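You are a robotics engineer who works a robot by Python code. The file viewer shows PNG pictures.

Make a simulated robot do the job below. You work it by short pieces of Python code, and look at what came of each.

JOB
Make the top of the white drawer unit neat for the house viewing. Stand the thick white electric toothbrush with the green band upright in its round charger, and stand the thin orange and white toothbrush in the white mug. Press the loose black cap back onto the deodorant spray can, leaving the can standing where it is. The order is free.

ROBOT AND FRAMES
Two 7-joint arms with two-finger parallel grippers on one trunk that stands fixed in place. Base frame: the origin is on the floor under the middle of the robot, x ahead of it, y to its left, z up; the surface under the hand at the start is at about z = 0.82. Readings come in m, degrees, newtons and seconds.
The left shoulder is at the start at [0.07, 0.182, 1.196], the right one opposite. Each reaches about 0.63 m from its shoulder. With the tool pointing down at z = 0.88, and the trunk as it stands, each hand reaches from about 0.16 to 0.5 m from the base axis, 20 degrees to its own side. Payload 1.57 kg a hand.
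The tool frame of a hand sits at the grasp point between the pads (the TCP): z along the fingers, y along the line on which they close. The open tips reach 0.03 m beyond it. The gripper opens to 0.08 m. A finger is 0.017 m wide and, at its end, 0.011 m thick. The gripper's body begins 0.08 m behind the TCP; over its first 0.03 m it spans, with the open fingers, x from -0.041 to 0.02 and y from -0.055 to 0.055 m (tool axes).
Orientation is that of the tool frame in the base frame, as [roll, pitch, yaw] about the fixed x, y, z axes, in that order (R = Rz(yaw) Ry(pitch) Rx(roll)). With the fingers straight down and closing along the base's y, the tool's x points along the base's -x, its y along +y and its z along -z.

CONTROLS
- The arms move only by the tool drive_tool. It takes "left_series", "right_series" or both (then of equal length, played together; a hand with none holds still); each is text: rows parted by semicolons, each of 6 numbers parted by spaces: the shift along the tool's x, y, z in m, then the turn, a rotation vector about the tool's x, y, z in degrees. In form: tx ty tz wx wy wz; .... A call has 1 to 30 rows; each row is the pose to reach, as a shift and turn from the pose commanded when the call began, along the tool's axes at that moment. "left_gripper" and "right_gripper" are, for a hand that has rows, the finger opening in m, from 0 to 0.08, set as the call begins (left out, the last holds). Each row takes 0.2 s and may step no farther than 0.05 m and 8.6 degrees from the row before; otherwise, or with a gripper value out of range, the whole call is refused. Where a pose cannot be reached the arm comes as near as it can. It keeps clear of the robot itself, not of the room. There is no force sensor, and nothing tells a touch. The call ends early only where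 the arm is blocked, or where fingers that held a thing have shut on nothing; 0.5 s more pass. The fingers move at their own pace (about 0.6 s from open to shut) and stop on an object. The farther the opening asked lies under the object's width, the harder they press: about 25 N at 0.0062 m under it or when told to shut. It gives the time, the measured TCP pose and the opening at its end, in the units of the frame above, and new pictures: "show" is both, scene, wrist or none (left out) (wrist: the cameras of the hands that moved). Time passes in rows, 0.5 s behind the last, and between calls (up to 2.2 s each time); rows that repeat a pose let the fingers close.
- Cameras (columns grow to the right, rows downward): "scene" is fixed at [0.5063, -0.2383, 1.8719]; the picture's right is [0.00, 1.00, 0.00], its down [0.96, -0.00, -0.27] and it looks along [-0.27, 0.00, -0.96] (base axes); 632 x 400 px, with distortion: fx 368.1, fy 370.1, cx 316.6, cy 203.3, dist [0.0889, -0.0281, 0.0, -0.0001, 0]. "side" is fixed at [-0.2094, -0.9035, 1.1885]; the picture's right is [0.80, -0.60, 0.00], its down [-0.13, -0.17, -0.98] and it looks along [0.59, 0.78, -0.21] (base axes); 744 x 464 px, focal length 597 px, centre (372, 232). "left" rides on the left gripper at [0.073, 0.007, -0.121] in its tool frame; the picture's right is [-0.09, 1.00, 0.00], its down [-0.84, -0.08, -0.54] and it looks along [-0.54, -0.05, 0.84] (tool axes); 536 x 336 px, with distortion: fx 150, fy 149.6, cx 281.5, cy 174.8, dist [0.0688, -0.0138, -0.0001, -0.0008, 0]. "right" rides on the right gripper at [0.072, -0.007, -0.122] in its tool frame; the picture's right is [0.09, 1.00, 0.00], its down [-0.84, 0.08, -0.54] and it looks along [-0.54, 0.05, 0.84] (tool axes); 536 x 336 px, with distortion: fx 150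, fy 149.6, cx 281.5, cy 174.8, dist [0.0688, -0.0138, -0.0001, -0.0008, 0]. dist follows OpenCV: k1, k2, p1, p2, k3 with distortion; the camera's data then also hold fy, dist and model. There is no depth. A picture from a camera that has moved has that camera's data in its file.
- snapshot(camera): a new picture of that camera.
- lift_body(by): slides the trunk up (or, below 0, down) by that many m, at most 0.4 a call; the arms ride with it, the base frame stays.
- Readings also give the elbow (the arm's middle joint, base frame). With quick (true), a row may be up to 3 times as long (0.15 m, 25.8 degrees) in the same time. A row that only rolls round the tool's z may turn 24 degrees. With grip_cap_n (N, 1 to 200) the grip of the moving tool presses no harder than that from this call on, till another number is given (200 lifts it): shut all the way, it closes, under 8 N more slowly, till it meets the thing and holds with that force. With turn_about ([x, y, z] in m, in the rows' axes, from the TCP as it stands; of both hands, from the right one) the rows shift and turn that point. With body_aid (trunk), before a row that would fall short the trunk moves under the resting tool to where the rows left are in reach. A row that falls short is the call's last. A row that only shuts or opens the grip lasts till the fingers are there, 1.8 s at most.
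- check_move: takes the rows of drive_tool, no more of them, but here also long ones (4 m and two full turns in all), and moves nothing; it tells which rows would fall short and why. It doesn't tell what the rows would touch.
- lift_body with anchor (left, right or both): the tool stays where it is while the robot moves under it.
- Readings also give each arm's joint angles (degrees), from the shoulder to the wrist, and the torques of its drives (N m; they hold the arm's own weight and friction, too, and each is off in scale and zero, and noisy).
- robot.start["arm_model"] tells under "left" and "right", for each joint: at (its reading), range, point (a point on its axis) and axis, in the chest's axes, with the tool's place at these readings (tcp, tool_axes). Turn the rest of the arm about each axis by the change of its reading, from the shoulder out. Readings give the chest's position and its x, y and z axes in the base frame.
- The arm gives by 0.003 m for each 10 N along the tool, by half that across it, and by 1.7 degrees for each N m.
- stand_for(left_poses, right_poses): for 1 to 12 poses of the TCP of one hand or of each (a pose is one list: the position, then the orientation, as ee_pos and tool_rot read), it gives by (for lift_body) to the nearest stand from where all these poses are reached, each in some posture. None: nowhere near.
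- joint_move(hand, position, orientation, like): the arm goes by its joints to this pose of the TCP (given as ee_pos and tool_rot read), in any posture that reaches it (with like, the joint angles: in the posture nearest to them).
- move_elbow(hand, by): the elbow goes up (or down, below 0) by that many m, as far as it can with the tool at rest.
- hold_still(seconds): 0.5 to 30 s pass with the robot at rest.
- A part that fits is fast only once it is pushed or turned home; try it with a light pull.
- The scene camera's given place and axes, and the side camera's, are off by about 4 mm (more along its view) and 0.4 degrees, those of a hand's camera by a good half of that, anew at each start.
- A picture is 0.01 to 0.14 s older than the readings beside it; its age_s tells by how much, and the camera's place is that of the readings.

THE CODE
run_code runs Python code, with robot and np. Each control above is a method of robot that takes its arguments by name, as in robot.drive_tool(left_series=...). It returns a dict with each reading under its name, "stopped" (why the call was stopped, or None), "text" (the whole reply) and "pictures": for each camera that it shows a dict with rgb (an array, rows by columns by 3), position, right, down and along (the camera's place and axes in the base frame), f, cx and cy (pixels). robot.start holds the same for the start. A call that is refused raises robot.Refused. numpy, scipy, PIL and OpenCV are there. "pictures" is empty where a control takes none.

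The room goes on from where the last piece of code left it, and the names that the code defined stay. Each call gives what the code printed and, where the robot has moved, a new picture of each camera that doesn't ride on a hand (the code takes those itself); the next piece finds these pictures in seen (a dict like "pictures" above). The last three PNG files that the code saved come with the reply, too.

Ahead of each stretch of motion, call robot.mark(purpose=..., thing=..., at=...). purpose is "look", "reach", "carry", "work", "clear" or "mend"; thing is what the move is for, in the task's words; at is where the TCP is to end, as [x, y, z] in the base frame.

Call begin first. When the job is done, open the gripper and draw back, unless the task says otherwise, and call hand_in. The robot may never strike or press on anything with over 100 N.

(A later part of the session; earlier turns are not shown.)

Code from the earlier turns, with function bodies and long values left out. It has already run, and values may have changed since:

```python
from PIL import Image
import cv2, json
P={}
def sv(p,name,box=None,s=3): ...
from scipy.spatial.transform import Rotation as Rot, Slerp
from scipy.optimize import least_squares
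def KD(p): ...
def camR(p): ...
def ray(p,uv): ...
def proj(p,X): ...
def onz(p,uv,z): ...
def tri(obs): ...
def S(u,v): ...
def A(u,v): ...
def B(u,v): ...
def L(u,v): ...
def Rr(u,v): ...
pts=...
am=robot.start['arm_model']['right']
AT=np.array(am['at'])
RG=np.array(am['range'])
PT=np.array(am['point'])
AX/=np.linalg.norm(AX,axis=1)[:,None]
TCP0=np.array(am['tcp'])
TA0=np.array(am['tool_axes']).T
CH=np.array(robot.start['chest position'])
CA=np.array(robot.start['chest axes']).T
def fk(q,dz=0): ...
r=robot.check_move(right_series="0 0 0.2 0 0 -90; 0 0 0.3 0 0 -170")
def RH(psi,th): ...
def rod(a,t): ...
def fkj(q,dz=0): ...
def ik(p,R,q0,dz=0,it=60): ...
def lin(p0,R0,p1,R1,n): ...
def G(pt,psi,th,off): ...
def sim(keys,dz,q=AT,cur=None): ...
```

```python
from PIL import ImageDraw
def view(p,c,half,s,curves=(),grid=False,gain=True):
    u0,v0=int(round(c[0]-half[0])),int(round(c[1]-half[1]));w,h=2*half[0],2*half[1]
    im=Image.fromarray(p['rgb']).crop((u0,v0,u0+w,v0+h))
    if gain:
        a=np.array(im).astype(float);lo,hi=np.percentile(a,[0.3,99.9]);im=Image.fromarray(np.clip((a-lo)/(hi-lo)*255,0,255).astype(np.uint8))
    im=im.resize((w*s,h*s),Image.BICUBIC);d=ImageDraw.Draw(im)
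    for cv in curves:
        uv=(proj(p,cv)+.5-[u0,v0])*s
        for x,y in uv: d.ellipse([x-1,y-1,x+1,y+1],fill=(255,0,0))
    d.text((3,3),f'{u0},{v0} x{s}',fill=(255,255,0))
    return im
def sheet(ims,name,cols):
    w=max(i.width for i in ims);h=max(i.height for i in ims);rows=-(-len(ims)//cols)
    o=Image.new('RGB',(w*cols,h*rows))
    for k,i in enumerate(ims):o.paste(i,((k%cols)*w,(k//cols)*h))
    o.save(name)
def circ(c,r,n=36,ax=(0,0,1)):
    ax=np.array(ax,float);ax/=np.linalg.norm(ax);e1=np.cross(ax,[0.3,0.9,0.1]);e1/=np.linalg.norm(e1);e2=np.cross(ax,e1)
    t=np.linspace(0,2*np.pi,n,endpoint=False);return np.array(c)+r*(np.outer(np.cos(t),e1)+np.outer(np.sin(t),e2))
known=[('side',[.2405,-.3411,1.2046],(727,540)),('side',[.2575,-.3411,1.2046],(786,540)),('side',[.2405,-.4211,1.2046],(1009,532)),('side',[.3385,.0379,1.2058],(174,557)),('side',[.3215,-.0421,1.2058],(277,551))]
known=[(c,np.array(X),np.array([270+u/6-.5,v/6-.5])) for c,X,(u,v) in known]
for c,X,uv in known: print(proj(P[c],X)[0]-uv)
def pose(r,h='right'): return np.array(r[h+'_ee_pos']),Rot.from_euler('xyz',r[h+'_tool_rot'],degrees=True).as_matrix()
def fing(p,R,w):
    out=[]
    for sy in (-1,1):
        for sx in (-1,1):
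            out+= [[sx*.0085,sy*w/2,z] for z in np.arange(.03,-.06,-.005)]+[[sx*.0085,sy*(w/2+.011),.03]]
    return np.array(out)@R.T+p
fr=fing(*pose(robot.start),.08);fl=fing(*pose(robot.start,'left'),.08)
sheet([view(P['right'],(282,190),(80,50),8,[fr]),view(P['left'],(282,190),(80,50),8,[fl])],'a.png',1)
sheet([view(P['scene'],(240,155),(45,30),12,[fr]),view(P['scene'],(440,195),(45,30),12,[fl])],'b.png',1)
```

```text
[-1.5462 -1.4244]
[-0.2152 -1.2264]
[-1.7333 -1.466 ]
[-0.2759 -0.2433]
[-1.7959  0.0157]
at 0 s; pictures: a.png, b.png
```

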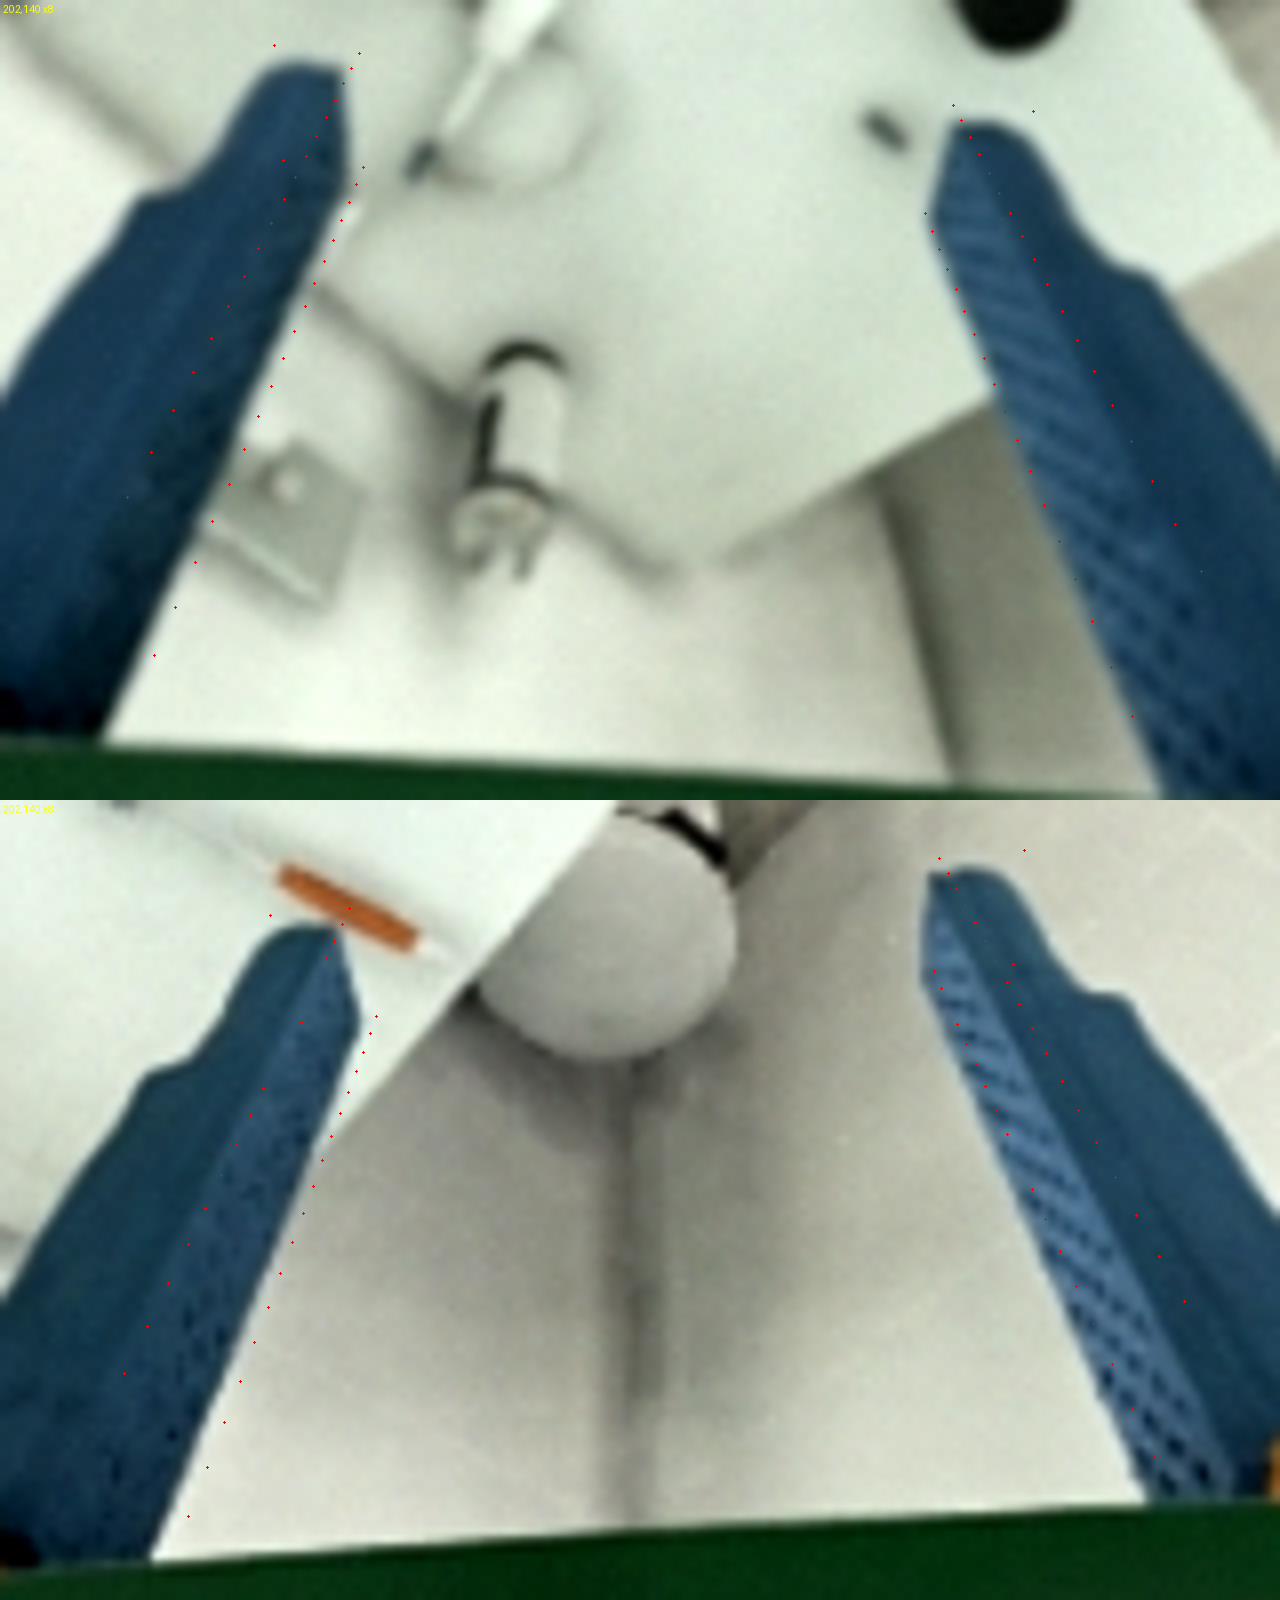

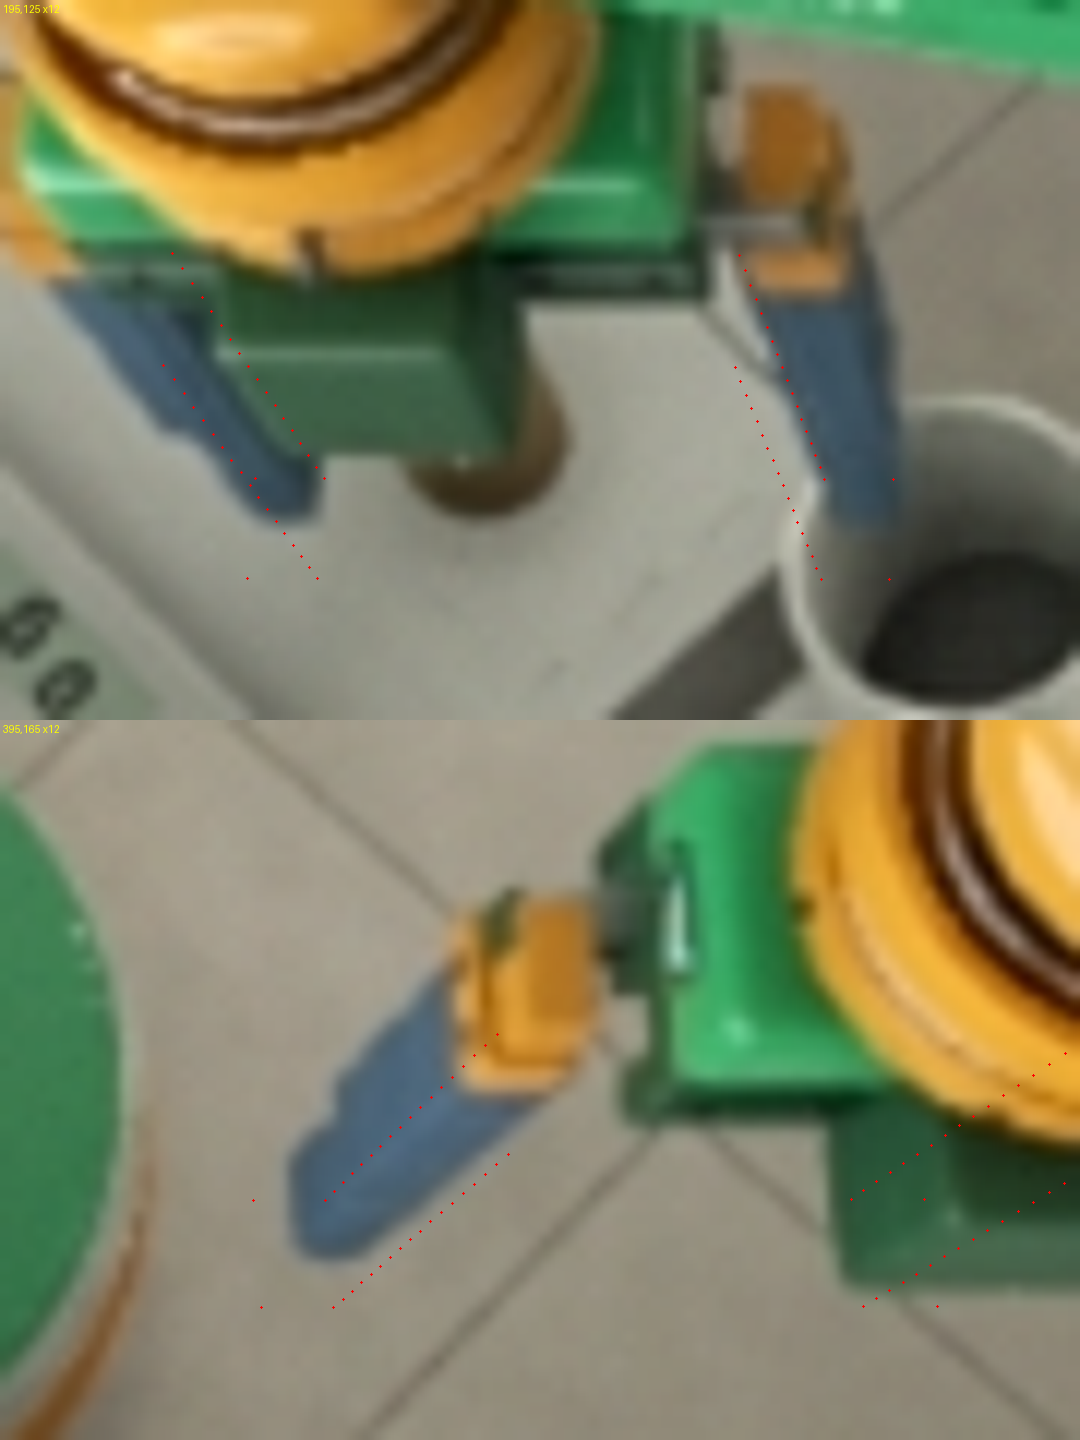

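```python
for c in P:P[c]['name']=c
CAMS=['scene','side','left','right']
COR={c:np.zeros(6) for c in CAMS}
def cc(p,cor=None):
    d=(cor or COR)[p['name']];R=camR(p);q=dict(p);q['position']=np.array(p['position'])+R@d[:3]
    R2=R@Rot.from_rotvec(d[3:]).as_matrix();q['right'],q['down'],q['along']=R2.T;return q
def px(o,s,u,v): return np.array([o[0]+u/s-.5,o[1]+v/s-.5])
pr,Rr0=pose(robot.start);pl,Rl0=pose(robot.start,'left')
hw=.008
KN=[(P[c],X,uv,.7) for c,X,uv in known]
KN+=[(P['scene'],pr+Rr0@[-hw,-.04,.03],px((195,125),12,317,523),.8),(P['scene'],pr+Rr0@[-hw,.04,.03],px((195,125),12,835,528),.8),(P['scene'],pl+Rl0@[-hw,-.04,.03],px((395,165),12,355,1262-720),.8)]
KN+=[(P['right'],pr+Rr0@t,px((202,140),8,*uv),.7) for t,uv in [([hw,-.04,.03],(341,66)),([-hw,-.04,.03],(351,178)),([hw,.04,.03],(954,120)),([-hw,.04,.03],(926,220))]]
KN+=[(P['left'],pl+Rl0@t,px((202,140),8,uv[0],uv[1]-800),.7) for t,uv in [([hw,-.04,.03],(337,924)),([-hw,-.04,.03],(361,1024)),([hw,.04,.03],(930,871)),([-hw,.04,.03],(920,978))]]
def bundle(pts,KN,zfix={'corner':.82}):
    names=list(pts);X0=np.array([tri(pts[n])[0] for n in names])
    sig=np.concatenate([[.004,.004,.007,.007,.007,.007]]*2+[[.0022,.0022,.0035,.004,.004,.004]]*2)
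    def f(x):
        cor={c:x[6*i:6*i+6] for i,c in enumerate(CAMS)};X=x[24:].reshape(-1,3);r=[x[:24]/sig];cache={}
        def g(p):
            if id(p) not in cache:cache[id(p)]=cc(p,cor)
            return cache[id(p)]
        for n,Xi in zip(names,X):
            for p,uv in pts[n]: r.append((proj(g(p),Xi)[0]-uv)/.6)
            if n in zfix:r.append([(Xi[2]-zfix[n])/.003])
        for p,Xi,uv,s in KN:r.append((proj(g(p),Xi)[0]-uv)/s)
        return np.concatenate(r)
    s=least_squares(f,np.r_[np.zeros(24),X0.ravel()],loss='soft_l1',f_scale=2,x_scale=.005)
    for i,c in enumerate(CAMS):COR[c]=s.x[6*i:6*i+6];print(c,COR[c])
    XX=dict(zip(names,s.x[24:].reshape(-1,3)))
    for n in names:print(n,XX[n],[np.round(proj(cc(p),XX[n])[0]-uv,1).tolist() for p,uv in pts[n]])
    print([np.round(proj(cc(p),X)[0]-uv,1).tolist() for p,X,uv,_ in KN])
    return XX
XX=bundle(pts,KN)
def cylm(c,prof): return [circ([c[0],c[1],z],r) for r,z in prof]
mods={'captop':cylm(XX['captop'],[(.0225,.82),(.0225,.858)]),'chg':cylm(XX['chg'],[(.0155,.857),(.0195,.857),(.034,.82)]),'nozzle':cylm(XX['nozzle'],[(.0235,.82),(.0235,.937),(.016,.962),(.008,.971)])}
for nm,k in zip('abc',mods):
    cen=np.vstack(mods[k]).mean(0)
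    sheet([view(cc(P[c]),proj(cc(P[c]),cen)[0],(60,60) if c=='side' else (30,30),5 if c=='side' else 10,mods[k]) for c in CAMS],nm+'.png',2)
```

```text
scene [-0.0005  0.0013  0.0072 -0.0085 -0.0024 -0.003 ]
side [-0.0014 -0.0039 -0.0004 -0.0037 -0.001   0.0036]
left [ 0.0023 -0.0007 -0.0016  0.0031 -0.003  -0.0026]
right [ 0.0008 -0.0021  0.0022 -0.0034  0.0006  0.004 ]
corner [ 0.4438 -0.0222  0.818 ] [[-0.2, -0.7], [0.5, -0.0], [0.6, -0.2], [0.3, 0.5]]
captop [ 0.3382 -0.2118  0.8617] [[-0.2, -0.3], [-0.2, 0.4], [-0.5, 0.4], [0.8, 0.9]]
chg [ 0.3201 -0.4975  0.857 ] [[0.4, 0.3], [0.0, -0.0], [-0.2, -0.0], [-0.2, -0.2]]
nozzle [ 0.581  -0.4152  0.9715] [[-0.4, -0.1], [-0.5, 0.6], [-0.2, 0.8], [0.1, 1.1]]
mugtop [ 0.157  -0.3553  0.9155] [[0.2, 0.3], [-0.2, 0.1], [-0.4, 0.1], [0.1, 0.3]]
eb_base [ 0.2509 -0.3675  0.8355] [[0.0, 0.2], [0.5, -0.0], [-0.1, -0.2], [1.3, -0.7]]
eb_top [ 0.3891 -0.4358  0.8378] [[-0.4, 1.1], [-0.5, -0.1], [-0.0, -0.2], [-0.7, -0.1]]
eb_head [ 0.446  -0.4664  0.844 ] [[0.5, -0.7], [0.1, 0.0], [0.3, 0.2], [-0.9, 0.4]]
button [ 0.3388 -0.423   0.8495] [[-0.2, 0.2], [-0.1, -0.0]]
or_a [ 0.4621 -0.1817  0.8278] [[0.3, -0.2], [0.3, -0.0], [-0.0, -0.3]]
or_b [ 0.5015 -0.1284  0.829 ] [[-0.1, -0.1], [-0.2, 0.1], [0.1, 0.6]]
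or_end [ 0.5167 -0.1084  0.8256] [[-0.4, 0.4], [-0.4, -0.0]]
or_head [ 0.4071 -0.257   0.8231] [[0.2, 0.2], [0.5, -0.4], [0.6, -1.2], [-0.4, -0.9]]
[[-0.3, -0.4], [1.1, -0.3], [-0.3, -0.3], [0.6, -0.0], [-0.9, 0.3], [0.3, -0.0], [-0.5, -0.3], [0.6, 0.1], [0.8, 0.1], [0.2, -0.3], [-0.6, -0.4], [-0.4, -0.1], [0.5, -0.3], [0.7, -0.3], [-0.7, 0.3], [-0.1, 0.0]]
at 0 s; pictures: a.png, b.png, c.png
```

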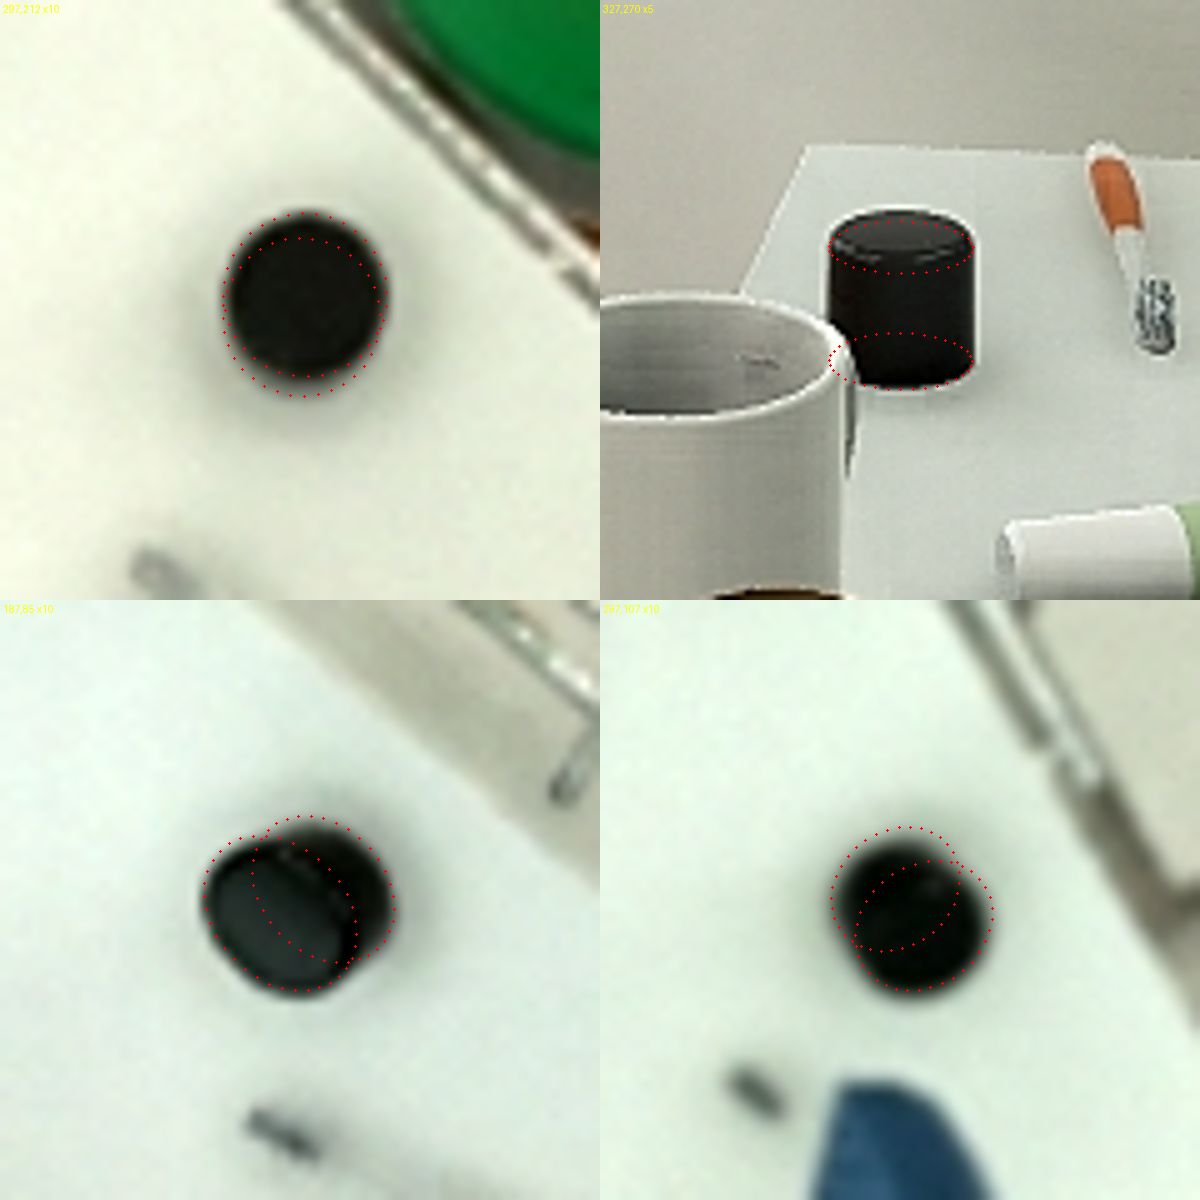

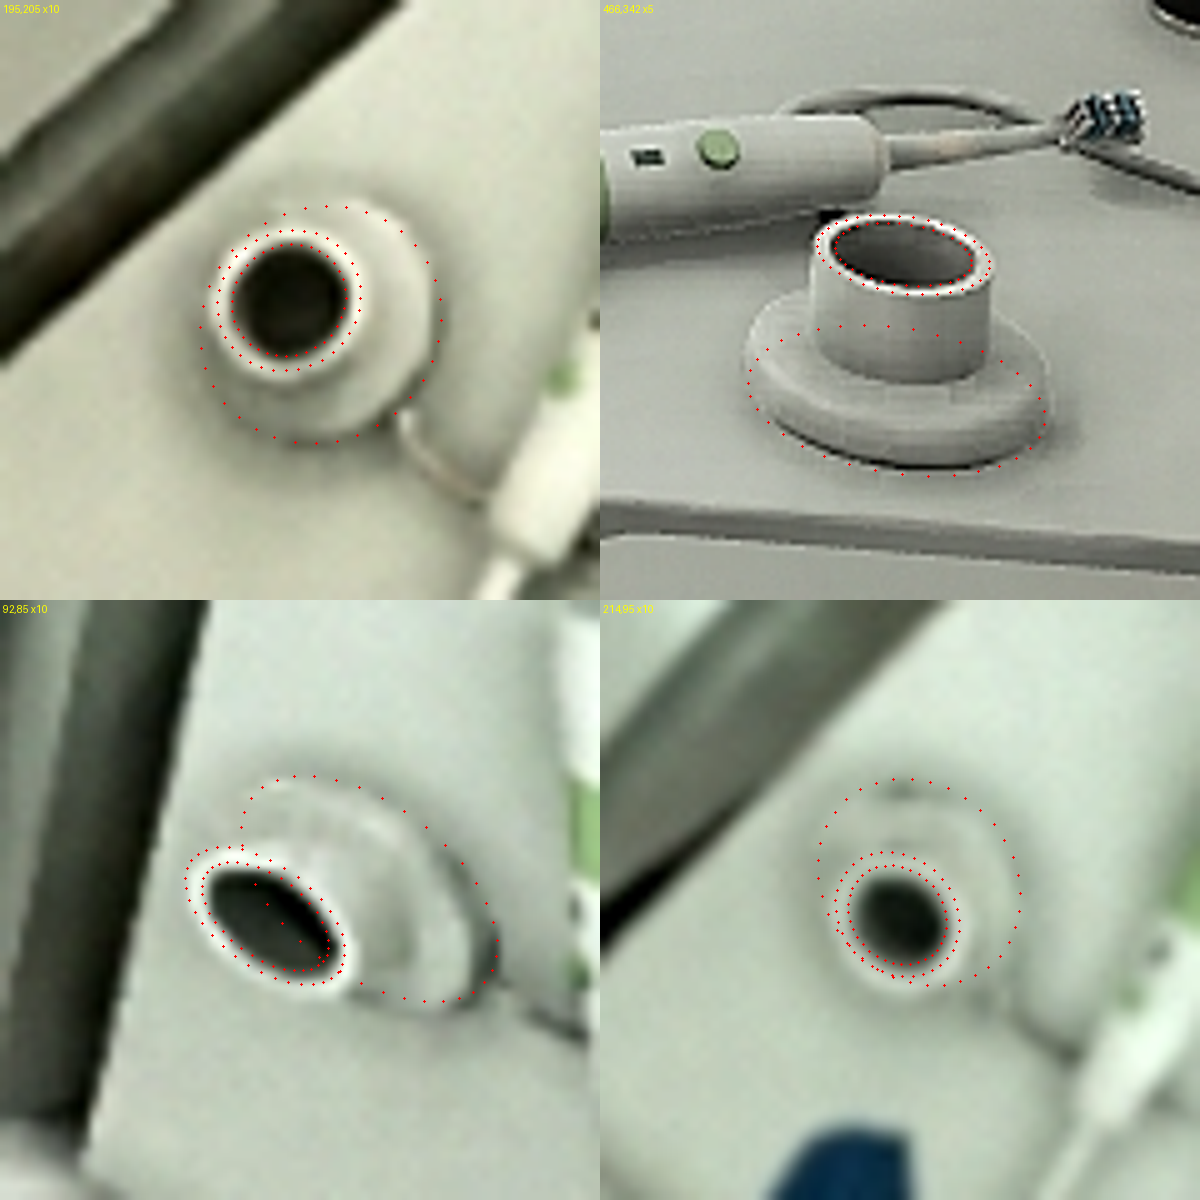

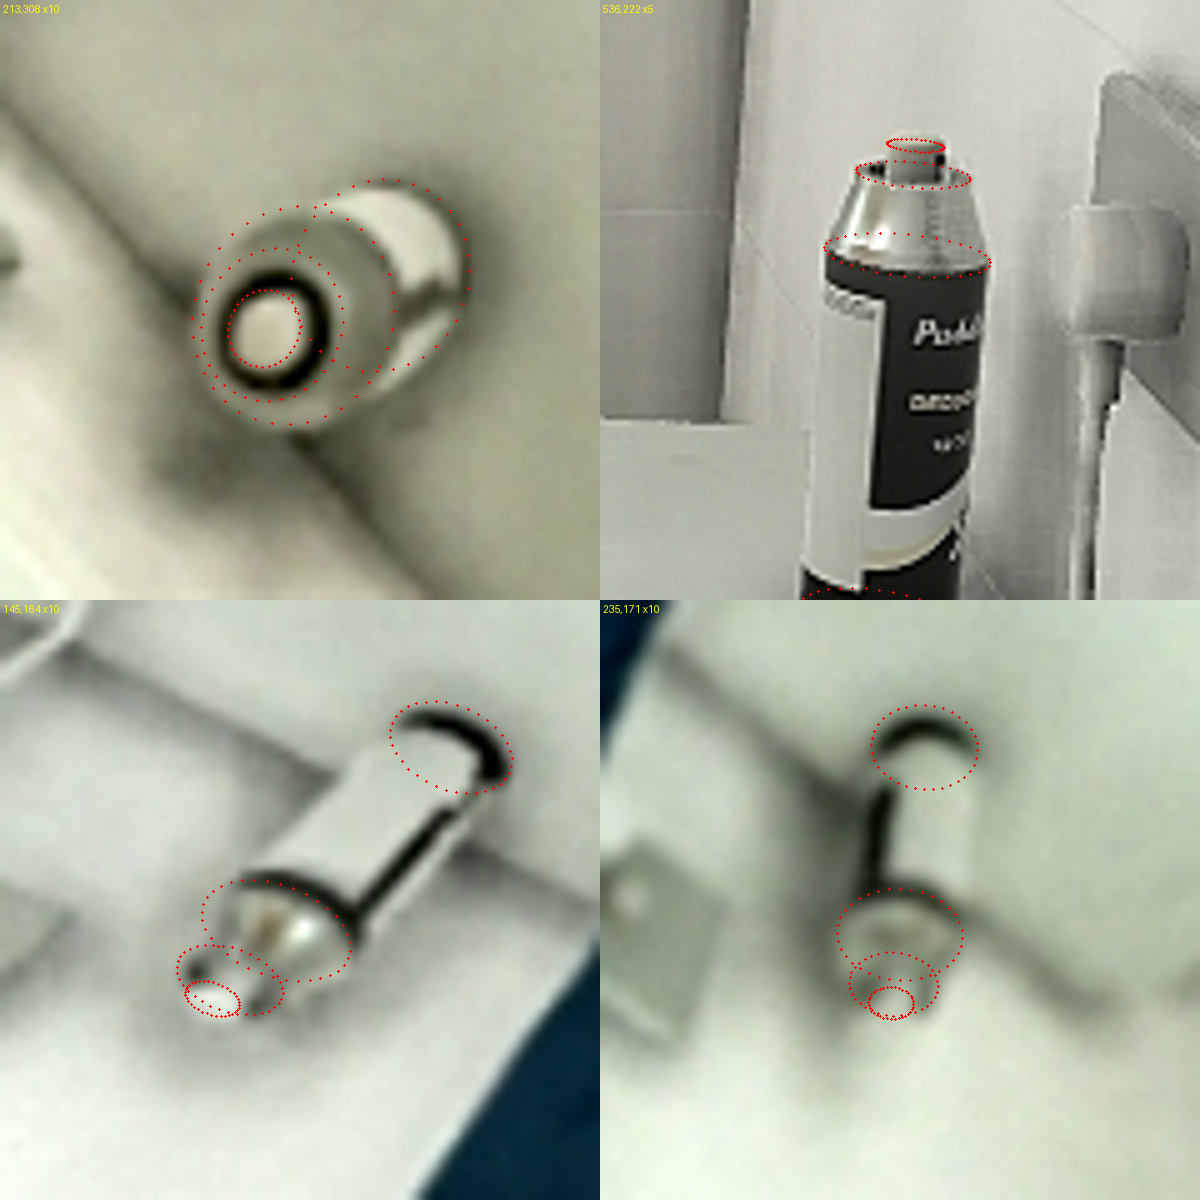

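```python
from scipy.interpolate import BSpline
CMD=[pr.copy(),RH(-180,0)]; CUR=np.r_[pr,-180,0]
def curve(ctrl,n=300):
    ctrl=np.array(ctrl,float);k=min(2,len(ctrl)-1)
    t=np.r_[np.zeros(k),np.linspace(0,1,len(ctrl)-k+1),np.ones(k)]
    return BSpline(t,ctrl,k)(np.linspace(0,1,n))
def toR(c):
    R=RH(c[3],c[4])
    if len(c)>5: R=rod([np.cos(np.radians(c[3])),np.sin(np.radians(c[3])),0],np.radians(c[5]))@R
    return R
def path(ctrl,v=.035,w=7.5,ease=True):
    C=curve(ctrl);Rs=Rot.from_matrix([toR(c) for c in C])
    dl=np.linalg.norm(np.diff(C[:,:3],axis=0),axis=1)/v;da=np.degrees((Rs[1:]*Rs[:-1].inv()).magnitude())/w
    s=np.r_[0,np.cumsum(np.maximum(dl,da)+1e-9)]
    n=1
    while True:
        wt=np.array([min(1,.4*(i+1),.35*(n-i)) if ease else 1 for i in range(n)])
        if wt.sum()>=s[-1]:break
        n+=1
    ss=np.cumsum(wt)/wt.sum()*s[-1]
    return np.array([np.interp(ss,s,C[:,j]) for j in range(C.shape[1])]).T
def rows(Pth):
    p0,R0=CUR[:3],toR(CUR)
    return '; '.join(' '.join('%.5f'%x for x in np.r_[R0.T@(c[:3]-p0),np.degrees(Rot.from_matrix(R0.T@toR(c)).as_rotvec())]) for c in Pth)
def chk(Pth):
    if len(Pth)>30: Pth=Pth[np.round(np.linspace(0,len(Pth)-1,30)).astype(int)]
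    return robot.check_move(right_series=rows(Pth))['text']
LOG=[]
def go(Pth,grip=None,show='both',**kw):
    global CUR,last
    a=dict(right_series=rows(Pth),**kw)
    if show:a['show']=show
    if grip is not None:a['right_gripper']=grip
    r=robot.drive_tool(**a);last=r;CUR=np.array(Pth[-1]);LOG.append((CUR.copy(),r))
    for c in r['pictures']:r['pictures'][c]['name']=c
    p,R=pose(r)
    print('rows',len(Pth),'stopped',r['stopped'],'pos',p,'err mm',(p-CUR[:3])*1000,'rot err',np.degrees(Rot.from_matrix(R@toR(CUR).T).as_rotvec()).round(2),'grip',r['right_grip_width'])
    print('  q',r['right_joint angles'],'tau',r['right_joint torques'],'elbow',r['right_elbow'],'chest',r['chest position'])
    if r['stopped'] or 'short' in r['text']:print(r['text'])
    return r
def simp(Pth,q,dz=0,every=3):
    for i,c in enumerate(Pth):
        q,e,js=ik(c[:3],toR(c),q,dz)
        if i%every==0 or i==len(Pth)-1:print(i,c.round(3),np.round(q).astype(int),'e %.4f'%e,'elb',js[3].round(3),'wr',js[5].round(3))
    return q
CAP=np.array([.3385,-.2118,.844]);CAN=np.array([.581,-.4152])
for psi in [-45,-60,-80,-100]:
    g=G(CAP,psi,52,.012);pre=G(CAP+[0,0,.015],psi,52,.072)
    p1=path([CUR,G(CAP+[0,0,.08],psi,52,.11),pre]);p2=path([pre,g])
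    up=G([*CAN,1.012],-25,52,.012)
    p3=path([g,g+[0,0,.07,0,0],G([.53,-.385,1.02],-28,52,.012),up])
    print(psi,len(p1),chk(p1),'|',chk(np.vstack([p1,p2,p3,[up-[0,0,.06,0,0]]])))
    if psi==-80: simp(np.vstack([p1,p2,p3]),AT)
```

```text
-45 22 right hand would fall short: row 9, 10, 11, 12, 13, 14, 15, 16, 17, 18, 19, 20, 21, 22 (row 9: the arm would meet the robot's body; short by 0.015 m and 6.0 degrees; another posture of the arm reaches the last pose; with body_aid the robot looks for a place from which the rows are in reach) | right hand would fall short: row 7, 8, 9, 10, 11, 12, 13, 14, 15, 16, 17, 18, 19, 20, 21, 22, 23, 24, 25, 26, 27, 28, 29, 30 (row 7: the arm would meet the robot's body; short by 0.012 m and 5.0 degrees; another posture of the arm reaches the last pose; with body_aid the robot looks for a place from which the rows are in reach)
-60 20 right hand would fall short: row 8, 9, 10, 11, 12, 13, 14, 15, 16, 17, 18, 19, 20 (row 8: the arm would meet the robot's body; short by 0.009 m and 3.0 degrees; another posture of the arm reaches the last pose; with body_aid the robot looks for a place from which the rows are in reach) | right hand would fall short: row 7, 8, 9, 10, 11, 12, 13, 14, 15, 16, 17, 18, 19, 20, 21, 22, 23, 24, 25, 26, 27, 28, 29, 30 (row 7: the arm would meet the robot's body; short by 0.029 m and 10.0 degrees; another posture of the arm reaches the last pose; with body_aid the robot looks for a place from which the rows are in reach)
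-80 18 right hand would fall short: row 8, 9, 10, 11, 12, 13, 14, 15, 16, 17, 18 (row 8: the arm would meet the robot's body; short by 0.024 m and 7.0 degrees; another posture of the arm reaches the last pose; with body_aid the robot looks for a place from which the rows are in reach) | right hand would fall short: row 7, 8, 9, 10, 11, 12, 13, 14, 15, 16, 17, 18, 19, 20, 21, 22, 23, 24, 25, 26, 27, 28, 29, 30 (row 7: the arm would meet the robot's body; short by 0.024 m and 7.0 degrees; another posture of the arm reaches the last pose; with body_aid the robot looks for a place from which the rows are in reach)
0 [   0.251   -0.375    1.228 -177.433    1.335] [132  -2  74  76  49 113  89] e 0.0000 elb [ 0.232 -0.195  1.347] wr [ 0.256 -0.374  1.438]
3 [   0.264   -0.329    1.184 -159.465   10.678] [123 -19  80  91  46 106  76] e 0.0000 elb [ 0.251 -0.134  1.315] wr [ 0.301 -0.316  1.39 ]
6 [   0.279   -0.281    1.134 -140.214   20.689] [ 89 -22  51  97  65 114  52] e 0.0358 elb [ 0.281 -0.119  1.228] wr [ 0.343 -0.281  1.333]
9 [   0.294   -0.235    1.08  -120.962   30.7  ] [ 70 -22  44  92  80 114  50] e 0.0943 elb [ 0.273 -0.114  1.138] wr [ 0.387 -0.229  1.26 ]
12 [   0.309   -0.19     1.019 -101.711   40.71 ] [ 10 -22 -17 118 101 114  68] e 0.0769 elb [ 0.13  -0.095  1.003] wr [ 0.291 -0.073  1.124]
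15 [  0.325  -0.154   0.938 -82.936  50.473] [  8 -22 -28  97 107 114  82] e 0.0186 elb [ 0.119 -0.091  1.002] wr [ 0.291 -0.004  1.062]
18 [  0.33   -0.164   0.894 -80.     52.   ] [  9 -21 -26  86 112 111  90] e 0.0000 elb [ 0.124 -0.097  1.   ] wr [ 0.301 -0.001  1.023]
21 [  0.337  -0.202   0.851 -80.     52.   ] [  8 -15 -21  81 118 102  95] e 0.0000 elb [ 0.122 -0.12   0.991] wr [ 0.308 -0.04   0.981]
24 [  0.36   -0.224   0.917 -73.585  52.   ] [ 10 -10 -21  99 119 106  74] e 0.0000 elb [ 0.131 -0.135  0.99 ] wr [ 0.313 -0.066  1.046]
27 [  0.422  -0.284   0.97  -56.114  52.   ] [ 18   1 -11 111 138  99  49] e 0.0000 elb [ 0.16  -0.184  0.994] wr [ 0.329 -0.147  1.099]
30 [  0.492  -0.349   1.005 -37.953  52.   ] [ 29  10   7 101 163  84  23] e 0.0000 elb [ 0.196 -0.225  1.019] wr [ 0.361 -0.248  1.135]
33 [  0.562  -0.405   1.02  -25.775  52.   ] [ 55   5  38  67 163  63 -15] e 0.0000 elb [ 0.26  -0.216  1.086] wr [ 0.413 -0.333  1.15 ]
34 [  0.572  -0.411   1.019 -25.     52.   ] [ 58   7  39  60 163  60 -16] e 0.0000 elb [ 0.264 -0.225  1.097] wr [ 0.422 -0.341  1.149]
-100 16 right hand would fall short: row 7, 8, 9, 10, 11, 12, 13, 14, 15, 16 (row 7: the arm would meet the robot's body; short by 0.016 m and 4.0 degrees; another posture of the arm reaches the last pose; with body_aid the robot looks for a place from which the rows are in reach) | right hand would fall short: row 6, 7, 8, 9, 10, 11, 12, 13, 14, 15, 16, 17, 18, 19, 20, 21, 22, 23, 24, 25, 26, 27, 28, 29, 30 (row 6: the arm would meet the robot's body; short by 0.016 m and 4.0 degrees; another posture of the arm reaches the last pose; with body_aid the robot looks for a place from which the rows are in reach)
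at 0 s; pictures: scene, side
```

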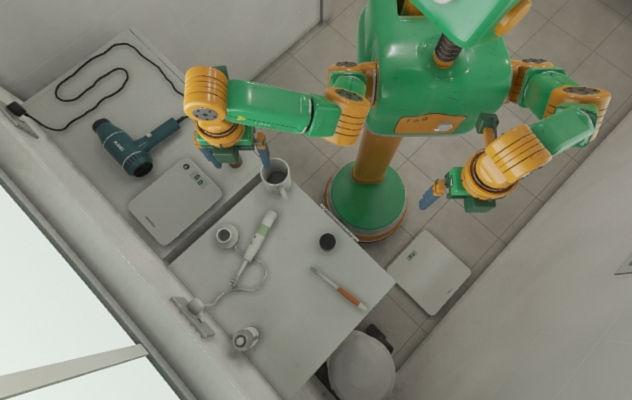

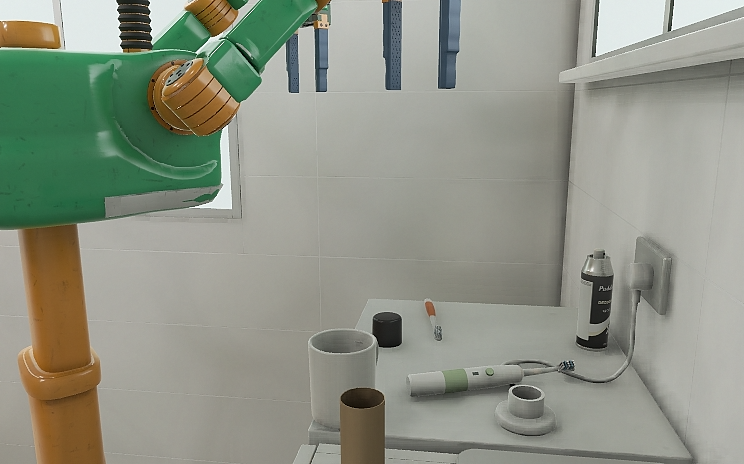

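```python
def swiv(js):
    s,e,w=js[1],js[3],js[5];n=(w-s)/np.linalg.norm(w-s);d=np.array([0,0,-1.]);d-=n*(d@n);d/=np.linalg.norm(d);o=np.cross(d,n)
    return np.degrees(np.arctan2((e-s)@o,(e-s)@d))
rng=np.random.default_rng(0)
def postures(c,dz=0,N=150):
    out={}
    for k in range(N):
        q,e,js=ik(c[:3],toR(c),rng.uniform(RG[:,0],RG[:,1]),dz,it=50)
        if e<5e-4: out[(np.sign(q[5]),round(swiv(js)/30))]=(q,js)
    for k in sorted(out):
        q,js=out[k];print('  sw %4.0f'%swiv(js),np.round(q).astype(int),js[3].round(3))
    return out
print(swiv(fkj(AT)[2]))
for n,c in [('cap-25',G(CAP,-25,52,.012)),('cap-60',G(CAP,-60,52,.012)),('cap+10',G(CAP,10,52,.012)),('can',G([*CAN,.965],-25,52,.012)),('eb',G([.305,-.396,.835],-26,0,.017)),('chg',G([.32,-.498,.9],-85,90,.017)),('or',G([.46,-.18,.826],-126,-30,.025)),('mug',G([.157,-.355,.92],-150,50,.025))]:
    print(n);postures(c)
```

```text
[ 0.031 -0.274  1.001]
  sw   47 [  0  41 -59 122 -32 -86 -87] [ 0.085 -0.313  1.02 ]
  sw   77 [  36   46 -101  122  -18  -98  -62] [ 0.167 -0.325  1.058]
  sw  119 [  72   26 -146  122    7 -101  -24] [ 0.258 -0.269  1.115]
  sw  -20 [-31  -5  -9 122 139  48  42] [-0.021 -0.159  0.999]
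  sw   -9 [-29   3 -15 122 138  54  51] [-0.016 -0.19   0.995]
  sw   33 [-11  34 -45 122 144  79  83] [ 0.052 -0.293  1.007]
  sw   69 [ 26  47 -89 122 158  95 111] [ 0.145 -0.326  1.047]
  sw   78 [  37   46 -102  122  163   98  119] [ 0.169 -0.325  1.059]
cap-60
  sw  -35 [ -12  -22  -13  100  -73  -74 -105] [ 0.052 -0.096  0.995]
  sw    6 [   1    5  -39  100  -48 -102  -90] [ 0.093 -0.188  0.977]
  sw   30 [  14   17  -57  100  -29 -114  -75] [ 0.136 -0.227  0.99 ]
  sw   89 [  59   20 -114  100   30 -113  -25] [ 0.249 -0.239  1.078]
  sw  129 [  81    1 -146  100   60  -90   -2] [ 0.286 -0.174  1.145]
  sw  -17 [ -8  -9 -24 100 117  87  80] [ 0.064 -0.138  0.981]
  sw  -13 [ -7  -7 -26 100 119  89  81] [ 0.067 -0.146  0.979]
  sw   31 [ 15  17 -58 100 152 114 106] [ 0.139 -0.229  0.992]
  sw   86 [  57   21 -112  100 -152  114  153] [ 0.245 -0.241  1.073]
  sw  106 [  70   13 -129  100 -135  104  167] [ 0.272 -0.216  1.109]
cap+10
  sw -112 [  69  -22  145  122    1 -100   33] [ 0.26  -0.113  1.106]
  sw   -7 [-23 -21  34 122  40 -60 119] [ 0.008 -0.116  0.997]
  sw   42 [-37  18   6 122  26 -34 170] [-0.033 -0.251  1.016]
  sw   54 [ -37   28    0  122   15  -31 -171] [-0.026 -0.284  1.028]
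  sw   98 [-21  63 -37 122 -30 -37 -97] [ 0.051 -0.371  1.086]
  sw  117 [ 17  72 -83 122 -38 -47 -75] [ 0.102 -0.383  1.112]
  sw  135 [  59   67 -132  122  -40  -57  -59] [ 0.151 -0.377  1.131]
  sw   -8 [ -23  -22   34  122 -140   61  -61] [ 0.01  -0.114  0.997]
  sw   23 [ -34    2   15  122 -144   43  -33] [-0.031 -0.198  1.003]
  sw   51 [ -37   26    1  122 -163   31    5] [-0.028 -0.278  1.026]
  sw  104 [-11  67 -49 122 146  40  92] [ 0.068 -0.378  1.095]
  sw  127 [  42   71 -111  122  140   53  114] [ 0.128 -0.382  1.122]
  sw  135 [  59   67 -132  122  140   58  121] [ 0.152 -0.377  1.132]
can
  sw -147 [ 98  10 146  54 -61 -14  92] [ 0.286 -0.234  1.207]
  sw -131 [ 93   5 132  53 -59 -21 104] [ 0.289 -0.219  1.194]
  sw  -85 [ 76  -2  92  54 -42 -37 131] [ 0.285 -0.197  1.141]
  sw  -60 [ 65   0  68  54 -31 -45 146] [ 0.274 -0.203  1.11 ]
  sw  -26 [ 53   9  38  54 -14 -51 166] [ 0.254 -0.23   1.081]
  sw   14 [  47   25    4   54    7  -52 -171] [ 0.232 -0.275  1.077]
  sw   35 [  48   33  -15   54   17  -50 -159] [ 0.225 -0.298  1.087]
  sw   56 [  53   42  -37   54   28  -46 -147] [ 0.221 -0.317  1.106]
  sw   93 [  72   49  -85   54   44  -36 -126] [ 0.225 -0.334  1.15 ]
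  sw  133 [  96   43 -139   54   59  -21 -101] [ 0.244 -0.32   1.196]
  sw  140 [  98   40 -146   54   60  -18  -96] [ 0.248 -0.315  1.202]
  sw -147 [ 98  10 146  54 119  14 -88] [ 0.286 -0.234  1.207]
  sw  -58 [ 64   0  66  54 150  45 -33] [ 0.273 -0.204  1.108]
  sw  -33 [ 55   6  45  54 162  50 -19] [ 0.259 -0.222  1.086]
  sw   35 [  48   33  -15   53 -163   50   21] [ 0.225 -0.298  1.087]
  sw   67 [  57   45  -50   53 -147   43   40] [ 0.221 -0.325  1.118]
  sw   83 [  66   48  -72   53 -140   39   49] [ 0.223 -0.332  1.138]
  sw  132 [  95   43 -137   53 -121   21   78] [ 0.244 -0.321  1.195]
  sw  140 [  98   40 -146   53 -120   18   83] [ 0.248 -0.315  1.202]
eb
  sw -148 [ 103   22  145   84 -121  -35  123] [ 0.27  -0.275  1.221]
  sw -135 [  97   15  137   84 -107  -43  117] [ 0.28  -0.254  1.205]
  sw  -96 [ 76   1 110  84 -78 -69 116] [ 0.283 -0.209  1.137]
  sw  -59 [ 53  -1  81  84 -52 -93 127] [ 0.249 -0.201  1.066]
  sw  -36 [  39    3   64   84  -34 -103  139] [ 0.216 -0.216  1.033]
  sw  -11 [  26   12   47   84  -11 -110  155] [ 0.177 -0.246  1.014]
  sw   37 [   8   39   16   84   35 -103 -171] [ 0.117 -0.325  1.035]
  sw   70 [   5   60   -6   84   60  -87 -156] [ 0.105 -0.37   1.086]
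  sw   86 [  11   69  -24   84   71  -77 -151] [ 0.11  -0.384  1.116]
  sw  107 [  50   78  -78   84   85  -62 -148] [ 0.126 -0.392  1.158]
  sw  151 [ -65  121    6   84  124  -33 -158] [ 0.186 -0.369  1.224]
  sw -147 [102  21 145  84  61  35 -58] [ 0.272 -0.273  1.22 ]
  sw  -99 [ 78   2 112  84 100  67 -64] [ 0.284 -0.211  1.143]
  sw  -48 [ 46   1  73  84 136  98 -48] [ 0.234 -0.206  1.049]
  sw  -18 [ 29  10  51  84 162 109 -30] [ 0.188 -0.237  1.017]
  sw   55 [   5   50    5   84 -131   95   18] [ 0.107 -0.351  1.059]
  sw   94 [  20   74  -39   84 -104   71   30] [ 0.115 -0.388  1.132]
  sw  128 [ 103   73 -145   84  -79   48   31] [ 0.152 -0.387  1.195]
  sw  158 [-65 126   0  84 -45  29  16] [ 0.197 -0.36   1.23 ]
  sw  166 [-65 131  -6  84 -32  26   7] [ 0.209 -0.35   1.235]
chg
  sw -131 [ 62  -3 146  62 105 -62  -4] [ 0.258 -0.184  1.078]
  sw  -81 [ 42 -16  98  62 163 -42 -27] [ 0.214 -0.144  1.032]
  sw  -57 [  29  -15   74   62 -163  -42  -46] [ 0.184 -0.147  1.01 ]
  sw  -28 [  17   -8   46   62 -126  -51  -63] [ 0.151 -0.169  0.991]
  sw    6 [  8   7  16  62 -93 -68 -70] [ 0.125 -0.214  0.985]
  sw   32 [  7  19  -6  62 -72 -82 -68] [ 0.121 -0.251  0.993]
  sw   67 [ 15  35 -40  62 -43 -97 -58] [ 0.137 -0.295  1.019]
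  sw   78 [  20   39  -54   62  -32 -101  -53] [ 0.148 -0.305  1.03 ]
  sw  112 [  41   43  -97   62    1 -106  -36] [ 0.186 -0.315  1.062]
  sw  153 [  62   32 -146   62   40  -98  -15] [ 0.234 -0.289  1.091]
  sw -110 [ 55 -11 126  62 -54  51 170] [ 0.244 -0.161  1.06 ]
  sw  -91 [ 46 -15 108  62 -30  44 160] [ 0.225 -0.147  1.041]
  sw  -46 [ 24 -13  63  62  32  45 127] [ 0.172 -0.153  1.002]
  sw  -19 [ 14  -4  37  62  64  56 114] [ 0.142 -0.18   0.988]
  sw    5 [  9   6  17  62  85  67 110] [ 0.126 -0.211  0.985]
  sw   27 [  7  17  -2  62 104  79 111] [ 0.121 -0.245  0.991]
  sw   60 [ 12  32 -33  62 131  95 119] [ 0.132 -0.288  1.013]
  sw   94 [ 29  42 -73  62 163 104 134] [ 0.164 -0.313  1.045]
  sw  153 [  62   32 -146   62 -140   98  165] [ 0.234 -0.289  1.091]
or
  sw -137 [  89   -6  142   70  -79  -57 -131] [ 0.291 -0.174  1.175]
  sw -128 [  86  -10  134   70  -72  -62 -129] [ 0.289 -0.162  1.164]
  sw -103 [  74  -17  111   70  -55  -75 -122] [ 0.278 -0.14   1.13 ]
  sw  -61 [  50  -17   68   70  -22  -90 -103] [ 0.243 -0.14   1.064]
  sw  -40 [ 40 -10  48  70  -5 -93 -91] [ 0.224 -0.159  1.039]
  sw   -1 [ 29   7  15  70  27 -89 -69] [ 0.197 -0.216  1.018]
  sw   40 [ 30  30 -21  70  58 -72 -51] [ 0.188 -0.285  1.04 ]
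  sw   50 [ 33  35 -30  70  65 -67 -48] [ 0.19  -0.298  1.051]
  sw   89 [ 56  47 -79  70  94 -45 -43] [ 0.211 -0.328  1.108]
  sw  122 [  81   44 -124   70  131  -27  -55] [ 0.239 -0.32   1.156]
  sw  139 [  89   37 -143   70  163  -22  -76] [ 0.254 -0.305  1.176]
  sw -141 [ 90  -4 146  70  99  54  49] [ 0.292 -0.18   1.179]
  sw -118 [ 81 -13 125  70 115  68  53] [ 0.285 -0.151  1.15 ]
  sw  -54 [ 47 -15  62  70 163  92  81] [ 0.238 -0.145  1.056]
  sw   -4 [  30    6   17   70 -155   90  110] [ 0.198 -0.212  1.018]
  sw   33 [  29   26  -13   70 -127   76  127] [ 0.188 -0.273  1.032]
  sw   69 [  42   43  -51   69 -101   57  136] [ 0.198 -0.318  1.076]
  sw   99 [ 63  48 -92  69 -77  39 136] [ 0.219 -0.329  1.122]
  sw  111 [  73   47 -109   69  -64   33  132] [ 0.229 -0.327  1.14 ]
  sw  141 [  90   36 -146   69  -12   21  101] [ 0.256 -0.302  1.179]
mug
  sw  -32 [  24  -18   41  108  -86 -113 -101] [ 0.176 -0.129  1.009]
  sw  104 [  73   68 -103  108   86 -114   15] [ 0.169 -0.377  1.161]
  sw  106 [  77   67 -108  108   87 -112   15] [ 0.172 -0.376  1.166]
  sw  158 [-63 146   5 108 117 -69   6] [ 0.245 -0.303  1.259]
  sw -139 [105 -13 146 108   7  43 130] [ 0.286 -0.147  1.234]
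  sw -128 [100 -19 138 108  22  45 118] [ 0.284 -0.125  1.215]
  sw  -39 [ 28 -22  46 108  90 108  79] [ 0.185 -0.117  1.019]
  sw  103 [  73   68 -102  108  -94  114 -165] [ 0.169 -0.377  1.161]
  sw  126 [ 105   57 -146  108  -82   95 -166] [ 0.201 -0.36   1.211]
  sw  149 [ -64  139   12  108  -69   77 -171] [ 0.233 -0.323  1.248]
at 0 s; pictures: none, as the robot has not moved
```

```python
import time
t0=time.time()
up=G([*CAN,1.012],-25,52,.012)
for psi in [-25,-40,-55]:
  for mid in [[.29,-.39,1.0,-90,10],[.33,-.38,.98,-70,20],[.32,-.34,.98,-80,25]]:
    g=G(CAP,psi,52,.012);pre=g+[0,0,.065,0,0]
    p1=path([CUR,mid,pre]);p2=path([pre,g])
    p3=path([g,g+[0,0,.07,0,0],G([.53,-.385,1.02],-25,52,.012),up])
    print(psi,mid,len(p1),chk(p1)[:200],'|',chk(np.vstack([p1,p2,p3,[up-[0,0,.06,0,0]]]))[:200])
print(time.time()-t0)
```

```text
-25 [0.29, -0.39, 1.0, -90, 10] 24 right hand would fall short: row 15, 16, 17, 18, 19, 20, 21, 22, 23, 24 (row 15: the arm would meet the robot's body; short by 0.017 m and 7.0 degrees; another posture of the arm reaches the last pose | right hand would fall short: row 11, 12, 13, 14, 15, 16, 17, 18, 19, 20, 21, 22, 23, 24, 25, 26, 27, 28 (row 11: the arm would meet the robot's body; short by 0.017 m and 7.0 degrees; another posture 
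-25 [0.33, -0.38, 0.98, -70, 20] 24 right hand would fall short: row 15, 16, 17, 18, 19, 20, 21, 22, 23, 24 (row 15: the arm would meet the robot's body; short by 0.013 m and 6.0 degrees; another posture of the arm reaches the last pose | right hand would fall short: row 11, 12, 13, 14, 15, 16, 17, 18, 19, 20, 21, 22, 23, 24, 25, 26, 27 (row 11: the arm would meet the robot's body; short by 0.013 m and 6.0 degrees; another posture of t
-25 [0.32, -0.34, 0.98, -80, 25] 24 right hand would fall short: row 13, 14, 15, 16, 17, 18, 19, 20, 21, 22, 23, 24 (row 13: the arm would meet the robot's body; short by 0.017 m and 7.0 degrees; another posture of the arm reaches the l | right hand would fall short: row 10, 11, 12, 13, 14, 15, 16, 17, 18, 19, 20, 21, 22, 23, 24, 25, 26, 27, 28, 29, 30 (row 10: the arm would meet the robot's body; short by 0.033 m and 14.0 degrees; ano
-40 [0.29, -0.39, 1.0, -90, 10] 22 right hand would fall short: row 14, 15, 16, 17, 18, 19, 20, 21, 22 (row 14: the arm would meet the robot's body; short by 0.015 m and 6.0 degrees; another posture of the arm reaches the last pose; wi | right hand would fall short: row 11, 12, 13, 14, 15, 16, 17, 18, 19, 20, 21, 22, 23, 24, 25, 26, 27, 28 (row 11: the arm would meet the robot's body; short by 0.015 m and 6.0 degrees; another posture 
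-40 [0.33, -0.38, 0.98, -70, 20] 22 right hand would fall short: row 14, 15, 16, 17, 18, 19, 20, 21, 22 (row 14: the arm would meet the robot's body; short by 0.008 m and 3.0 degrees; another posture of the arm reaches the last pose; wi | right hand would fall short: row 11, 12, 13, 14, 15, 16, 17, 18, 19, 20, 21, 22, 23, 24, 25, 26, 27, 28 (row 11: the arm would meet the robot's body; short by 0.008 m and 3.0 degrees; another posture 
-40 [0.32, -0.34, 0.98, -80, 25] 22 right hand would fall short: row 12, 13, 14, 15, 16, 17, 18, 19, 20, 21, 22 (row 12: the arm would meet the robot's body; short by 0.007 m and 3.0 degrees; another posture of the arm reaches the last  | right hand would fall short: row 9, 10, 11, 12, 13, 14, 15, 16, 17, 18, 19, 20, 21, 22, 23, 24, 25, 26, 27, 28, 29, 30 (row 9: the arm would meet the robot's body; short by 0.008 m and 3.0 degrees; an
-55 [0.29, -0.39, 1.0, -90, 10] 21 right hand would fall short: row 14, 15, 16, 17, 18, 19, 20, 21 (row 14: the arm would meet the robot's body; short by 0.019 m and 7.0 degrees; another posture of the arm reaches the last pose; with b | right hand would fall short: row 11, 12, 13, 14, 15, 16, 17, 18, 19, 20, 21, 22, 23, 24, 25, 26, 27, 28 (row 11: the arm would meet the robot's body; short by 0.019 m and 7.0 degrees; another posture 
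-55 [0.33, -0.38, 0.98, -70, 20] 21 right hand would fall short: row 14, 15, 16, 17, 18, 19, 20, 21 (row 14: the arm would meet the robot's body; short by 0.01 m and 4.0 degrees; another posture of the arm reaches the last pose; with bo | right hand would fall short: row 11, 12, 13, 14, 15, 16, 17, 18, 19, 20, 21, 22, 23, 24, 25, 26, 27, 28 (row 11: the arm would meet the robot's body; short by 0.01 m and 4.0 degrees; another posture o
-55 [0.32, -0.34, 0.98, -80, 25] 20 right hand would fall short: row 12, 13, 14, 15, 16, 17, 18, 19, 20 (row 12: the arm would meet the robot's body; short by 0.018 m and 7.0 degrees; another posture of the arm reaches the last pose; wi | right hand would fall short: row 10, 11, 12, 13, 14, 15, 16, 17, 18, 19, 20, 21, 22, 23, 24, 25, 26, 27, 28, 29, 30 (row 10: the arm would meet the robot's body; short by 0.018 m and 7.0 degrees; anot
12.744808435440063
at 0 s; pictures: scene, side
```

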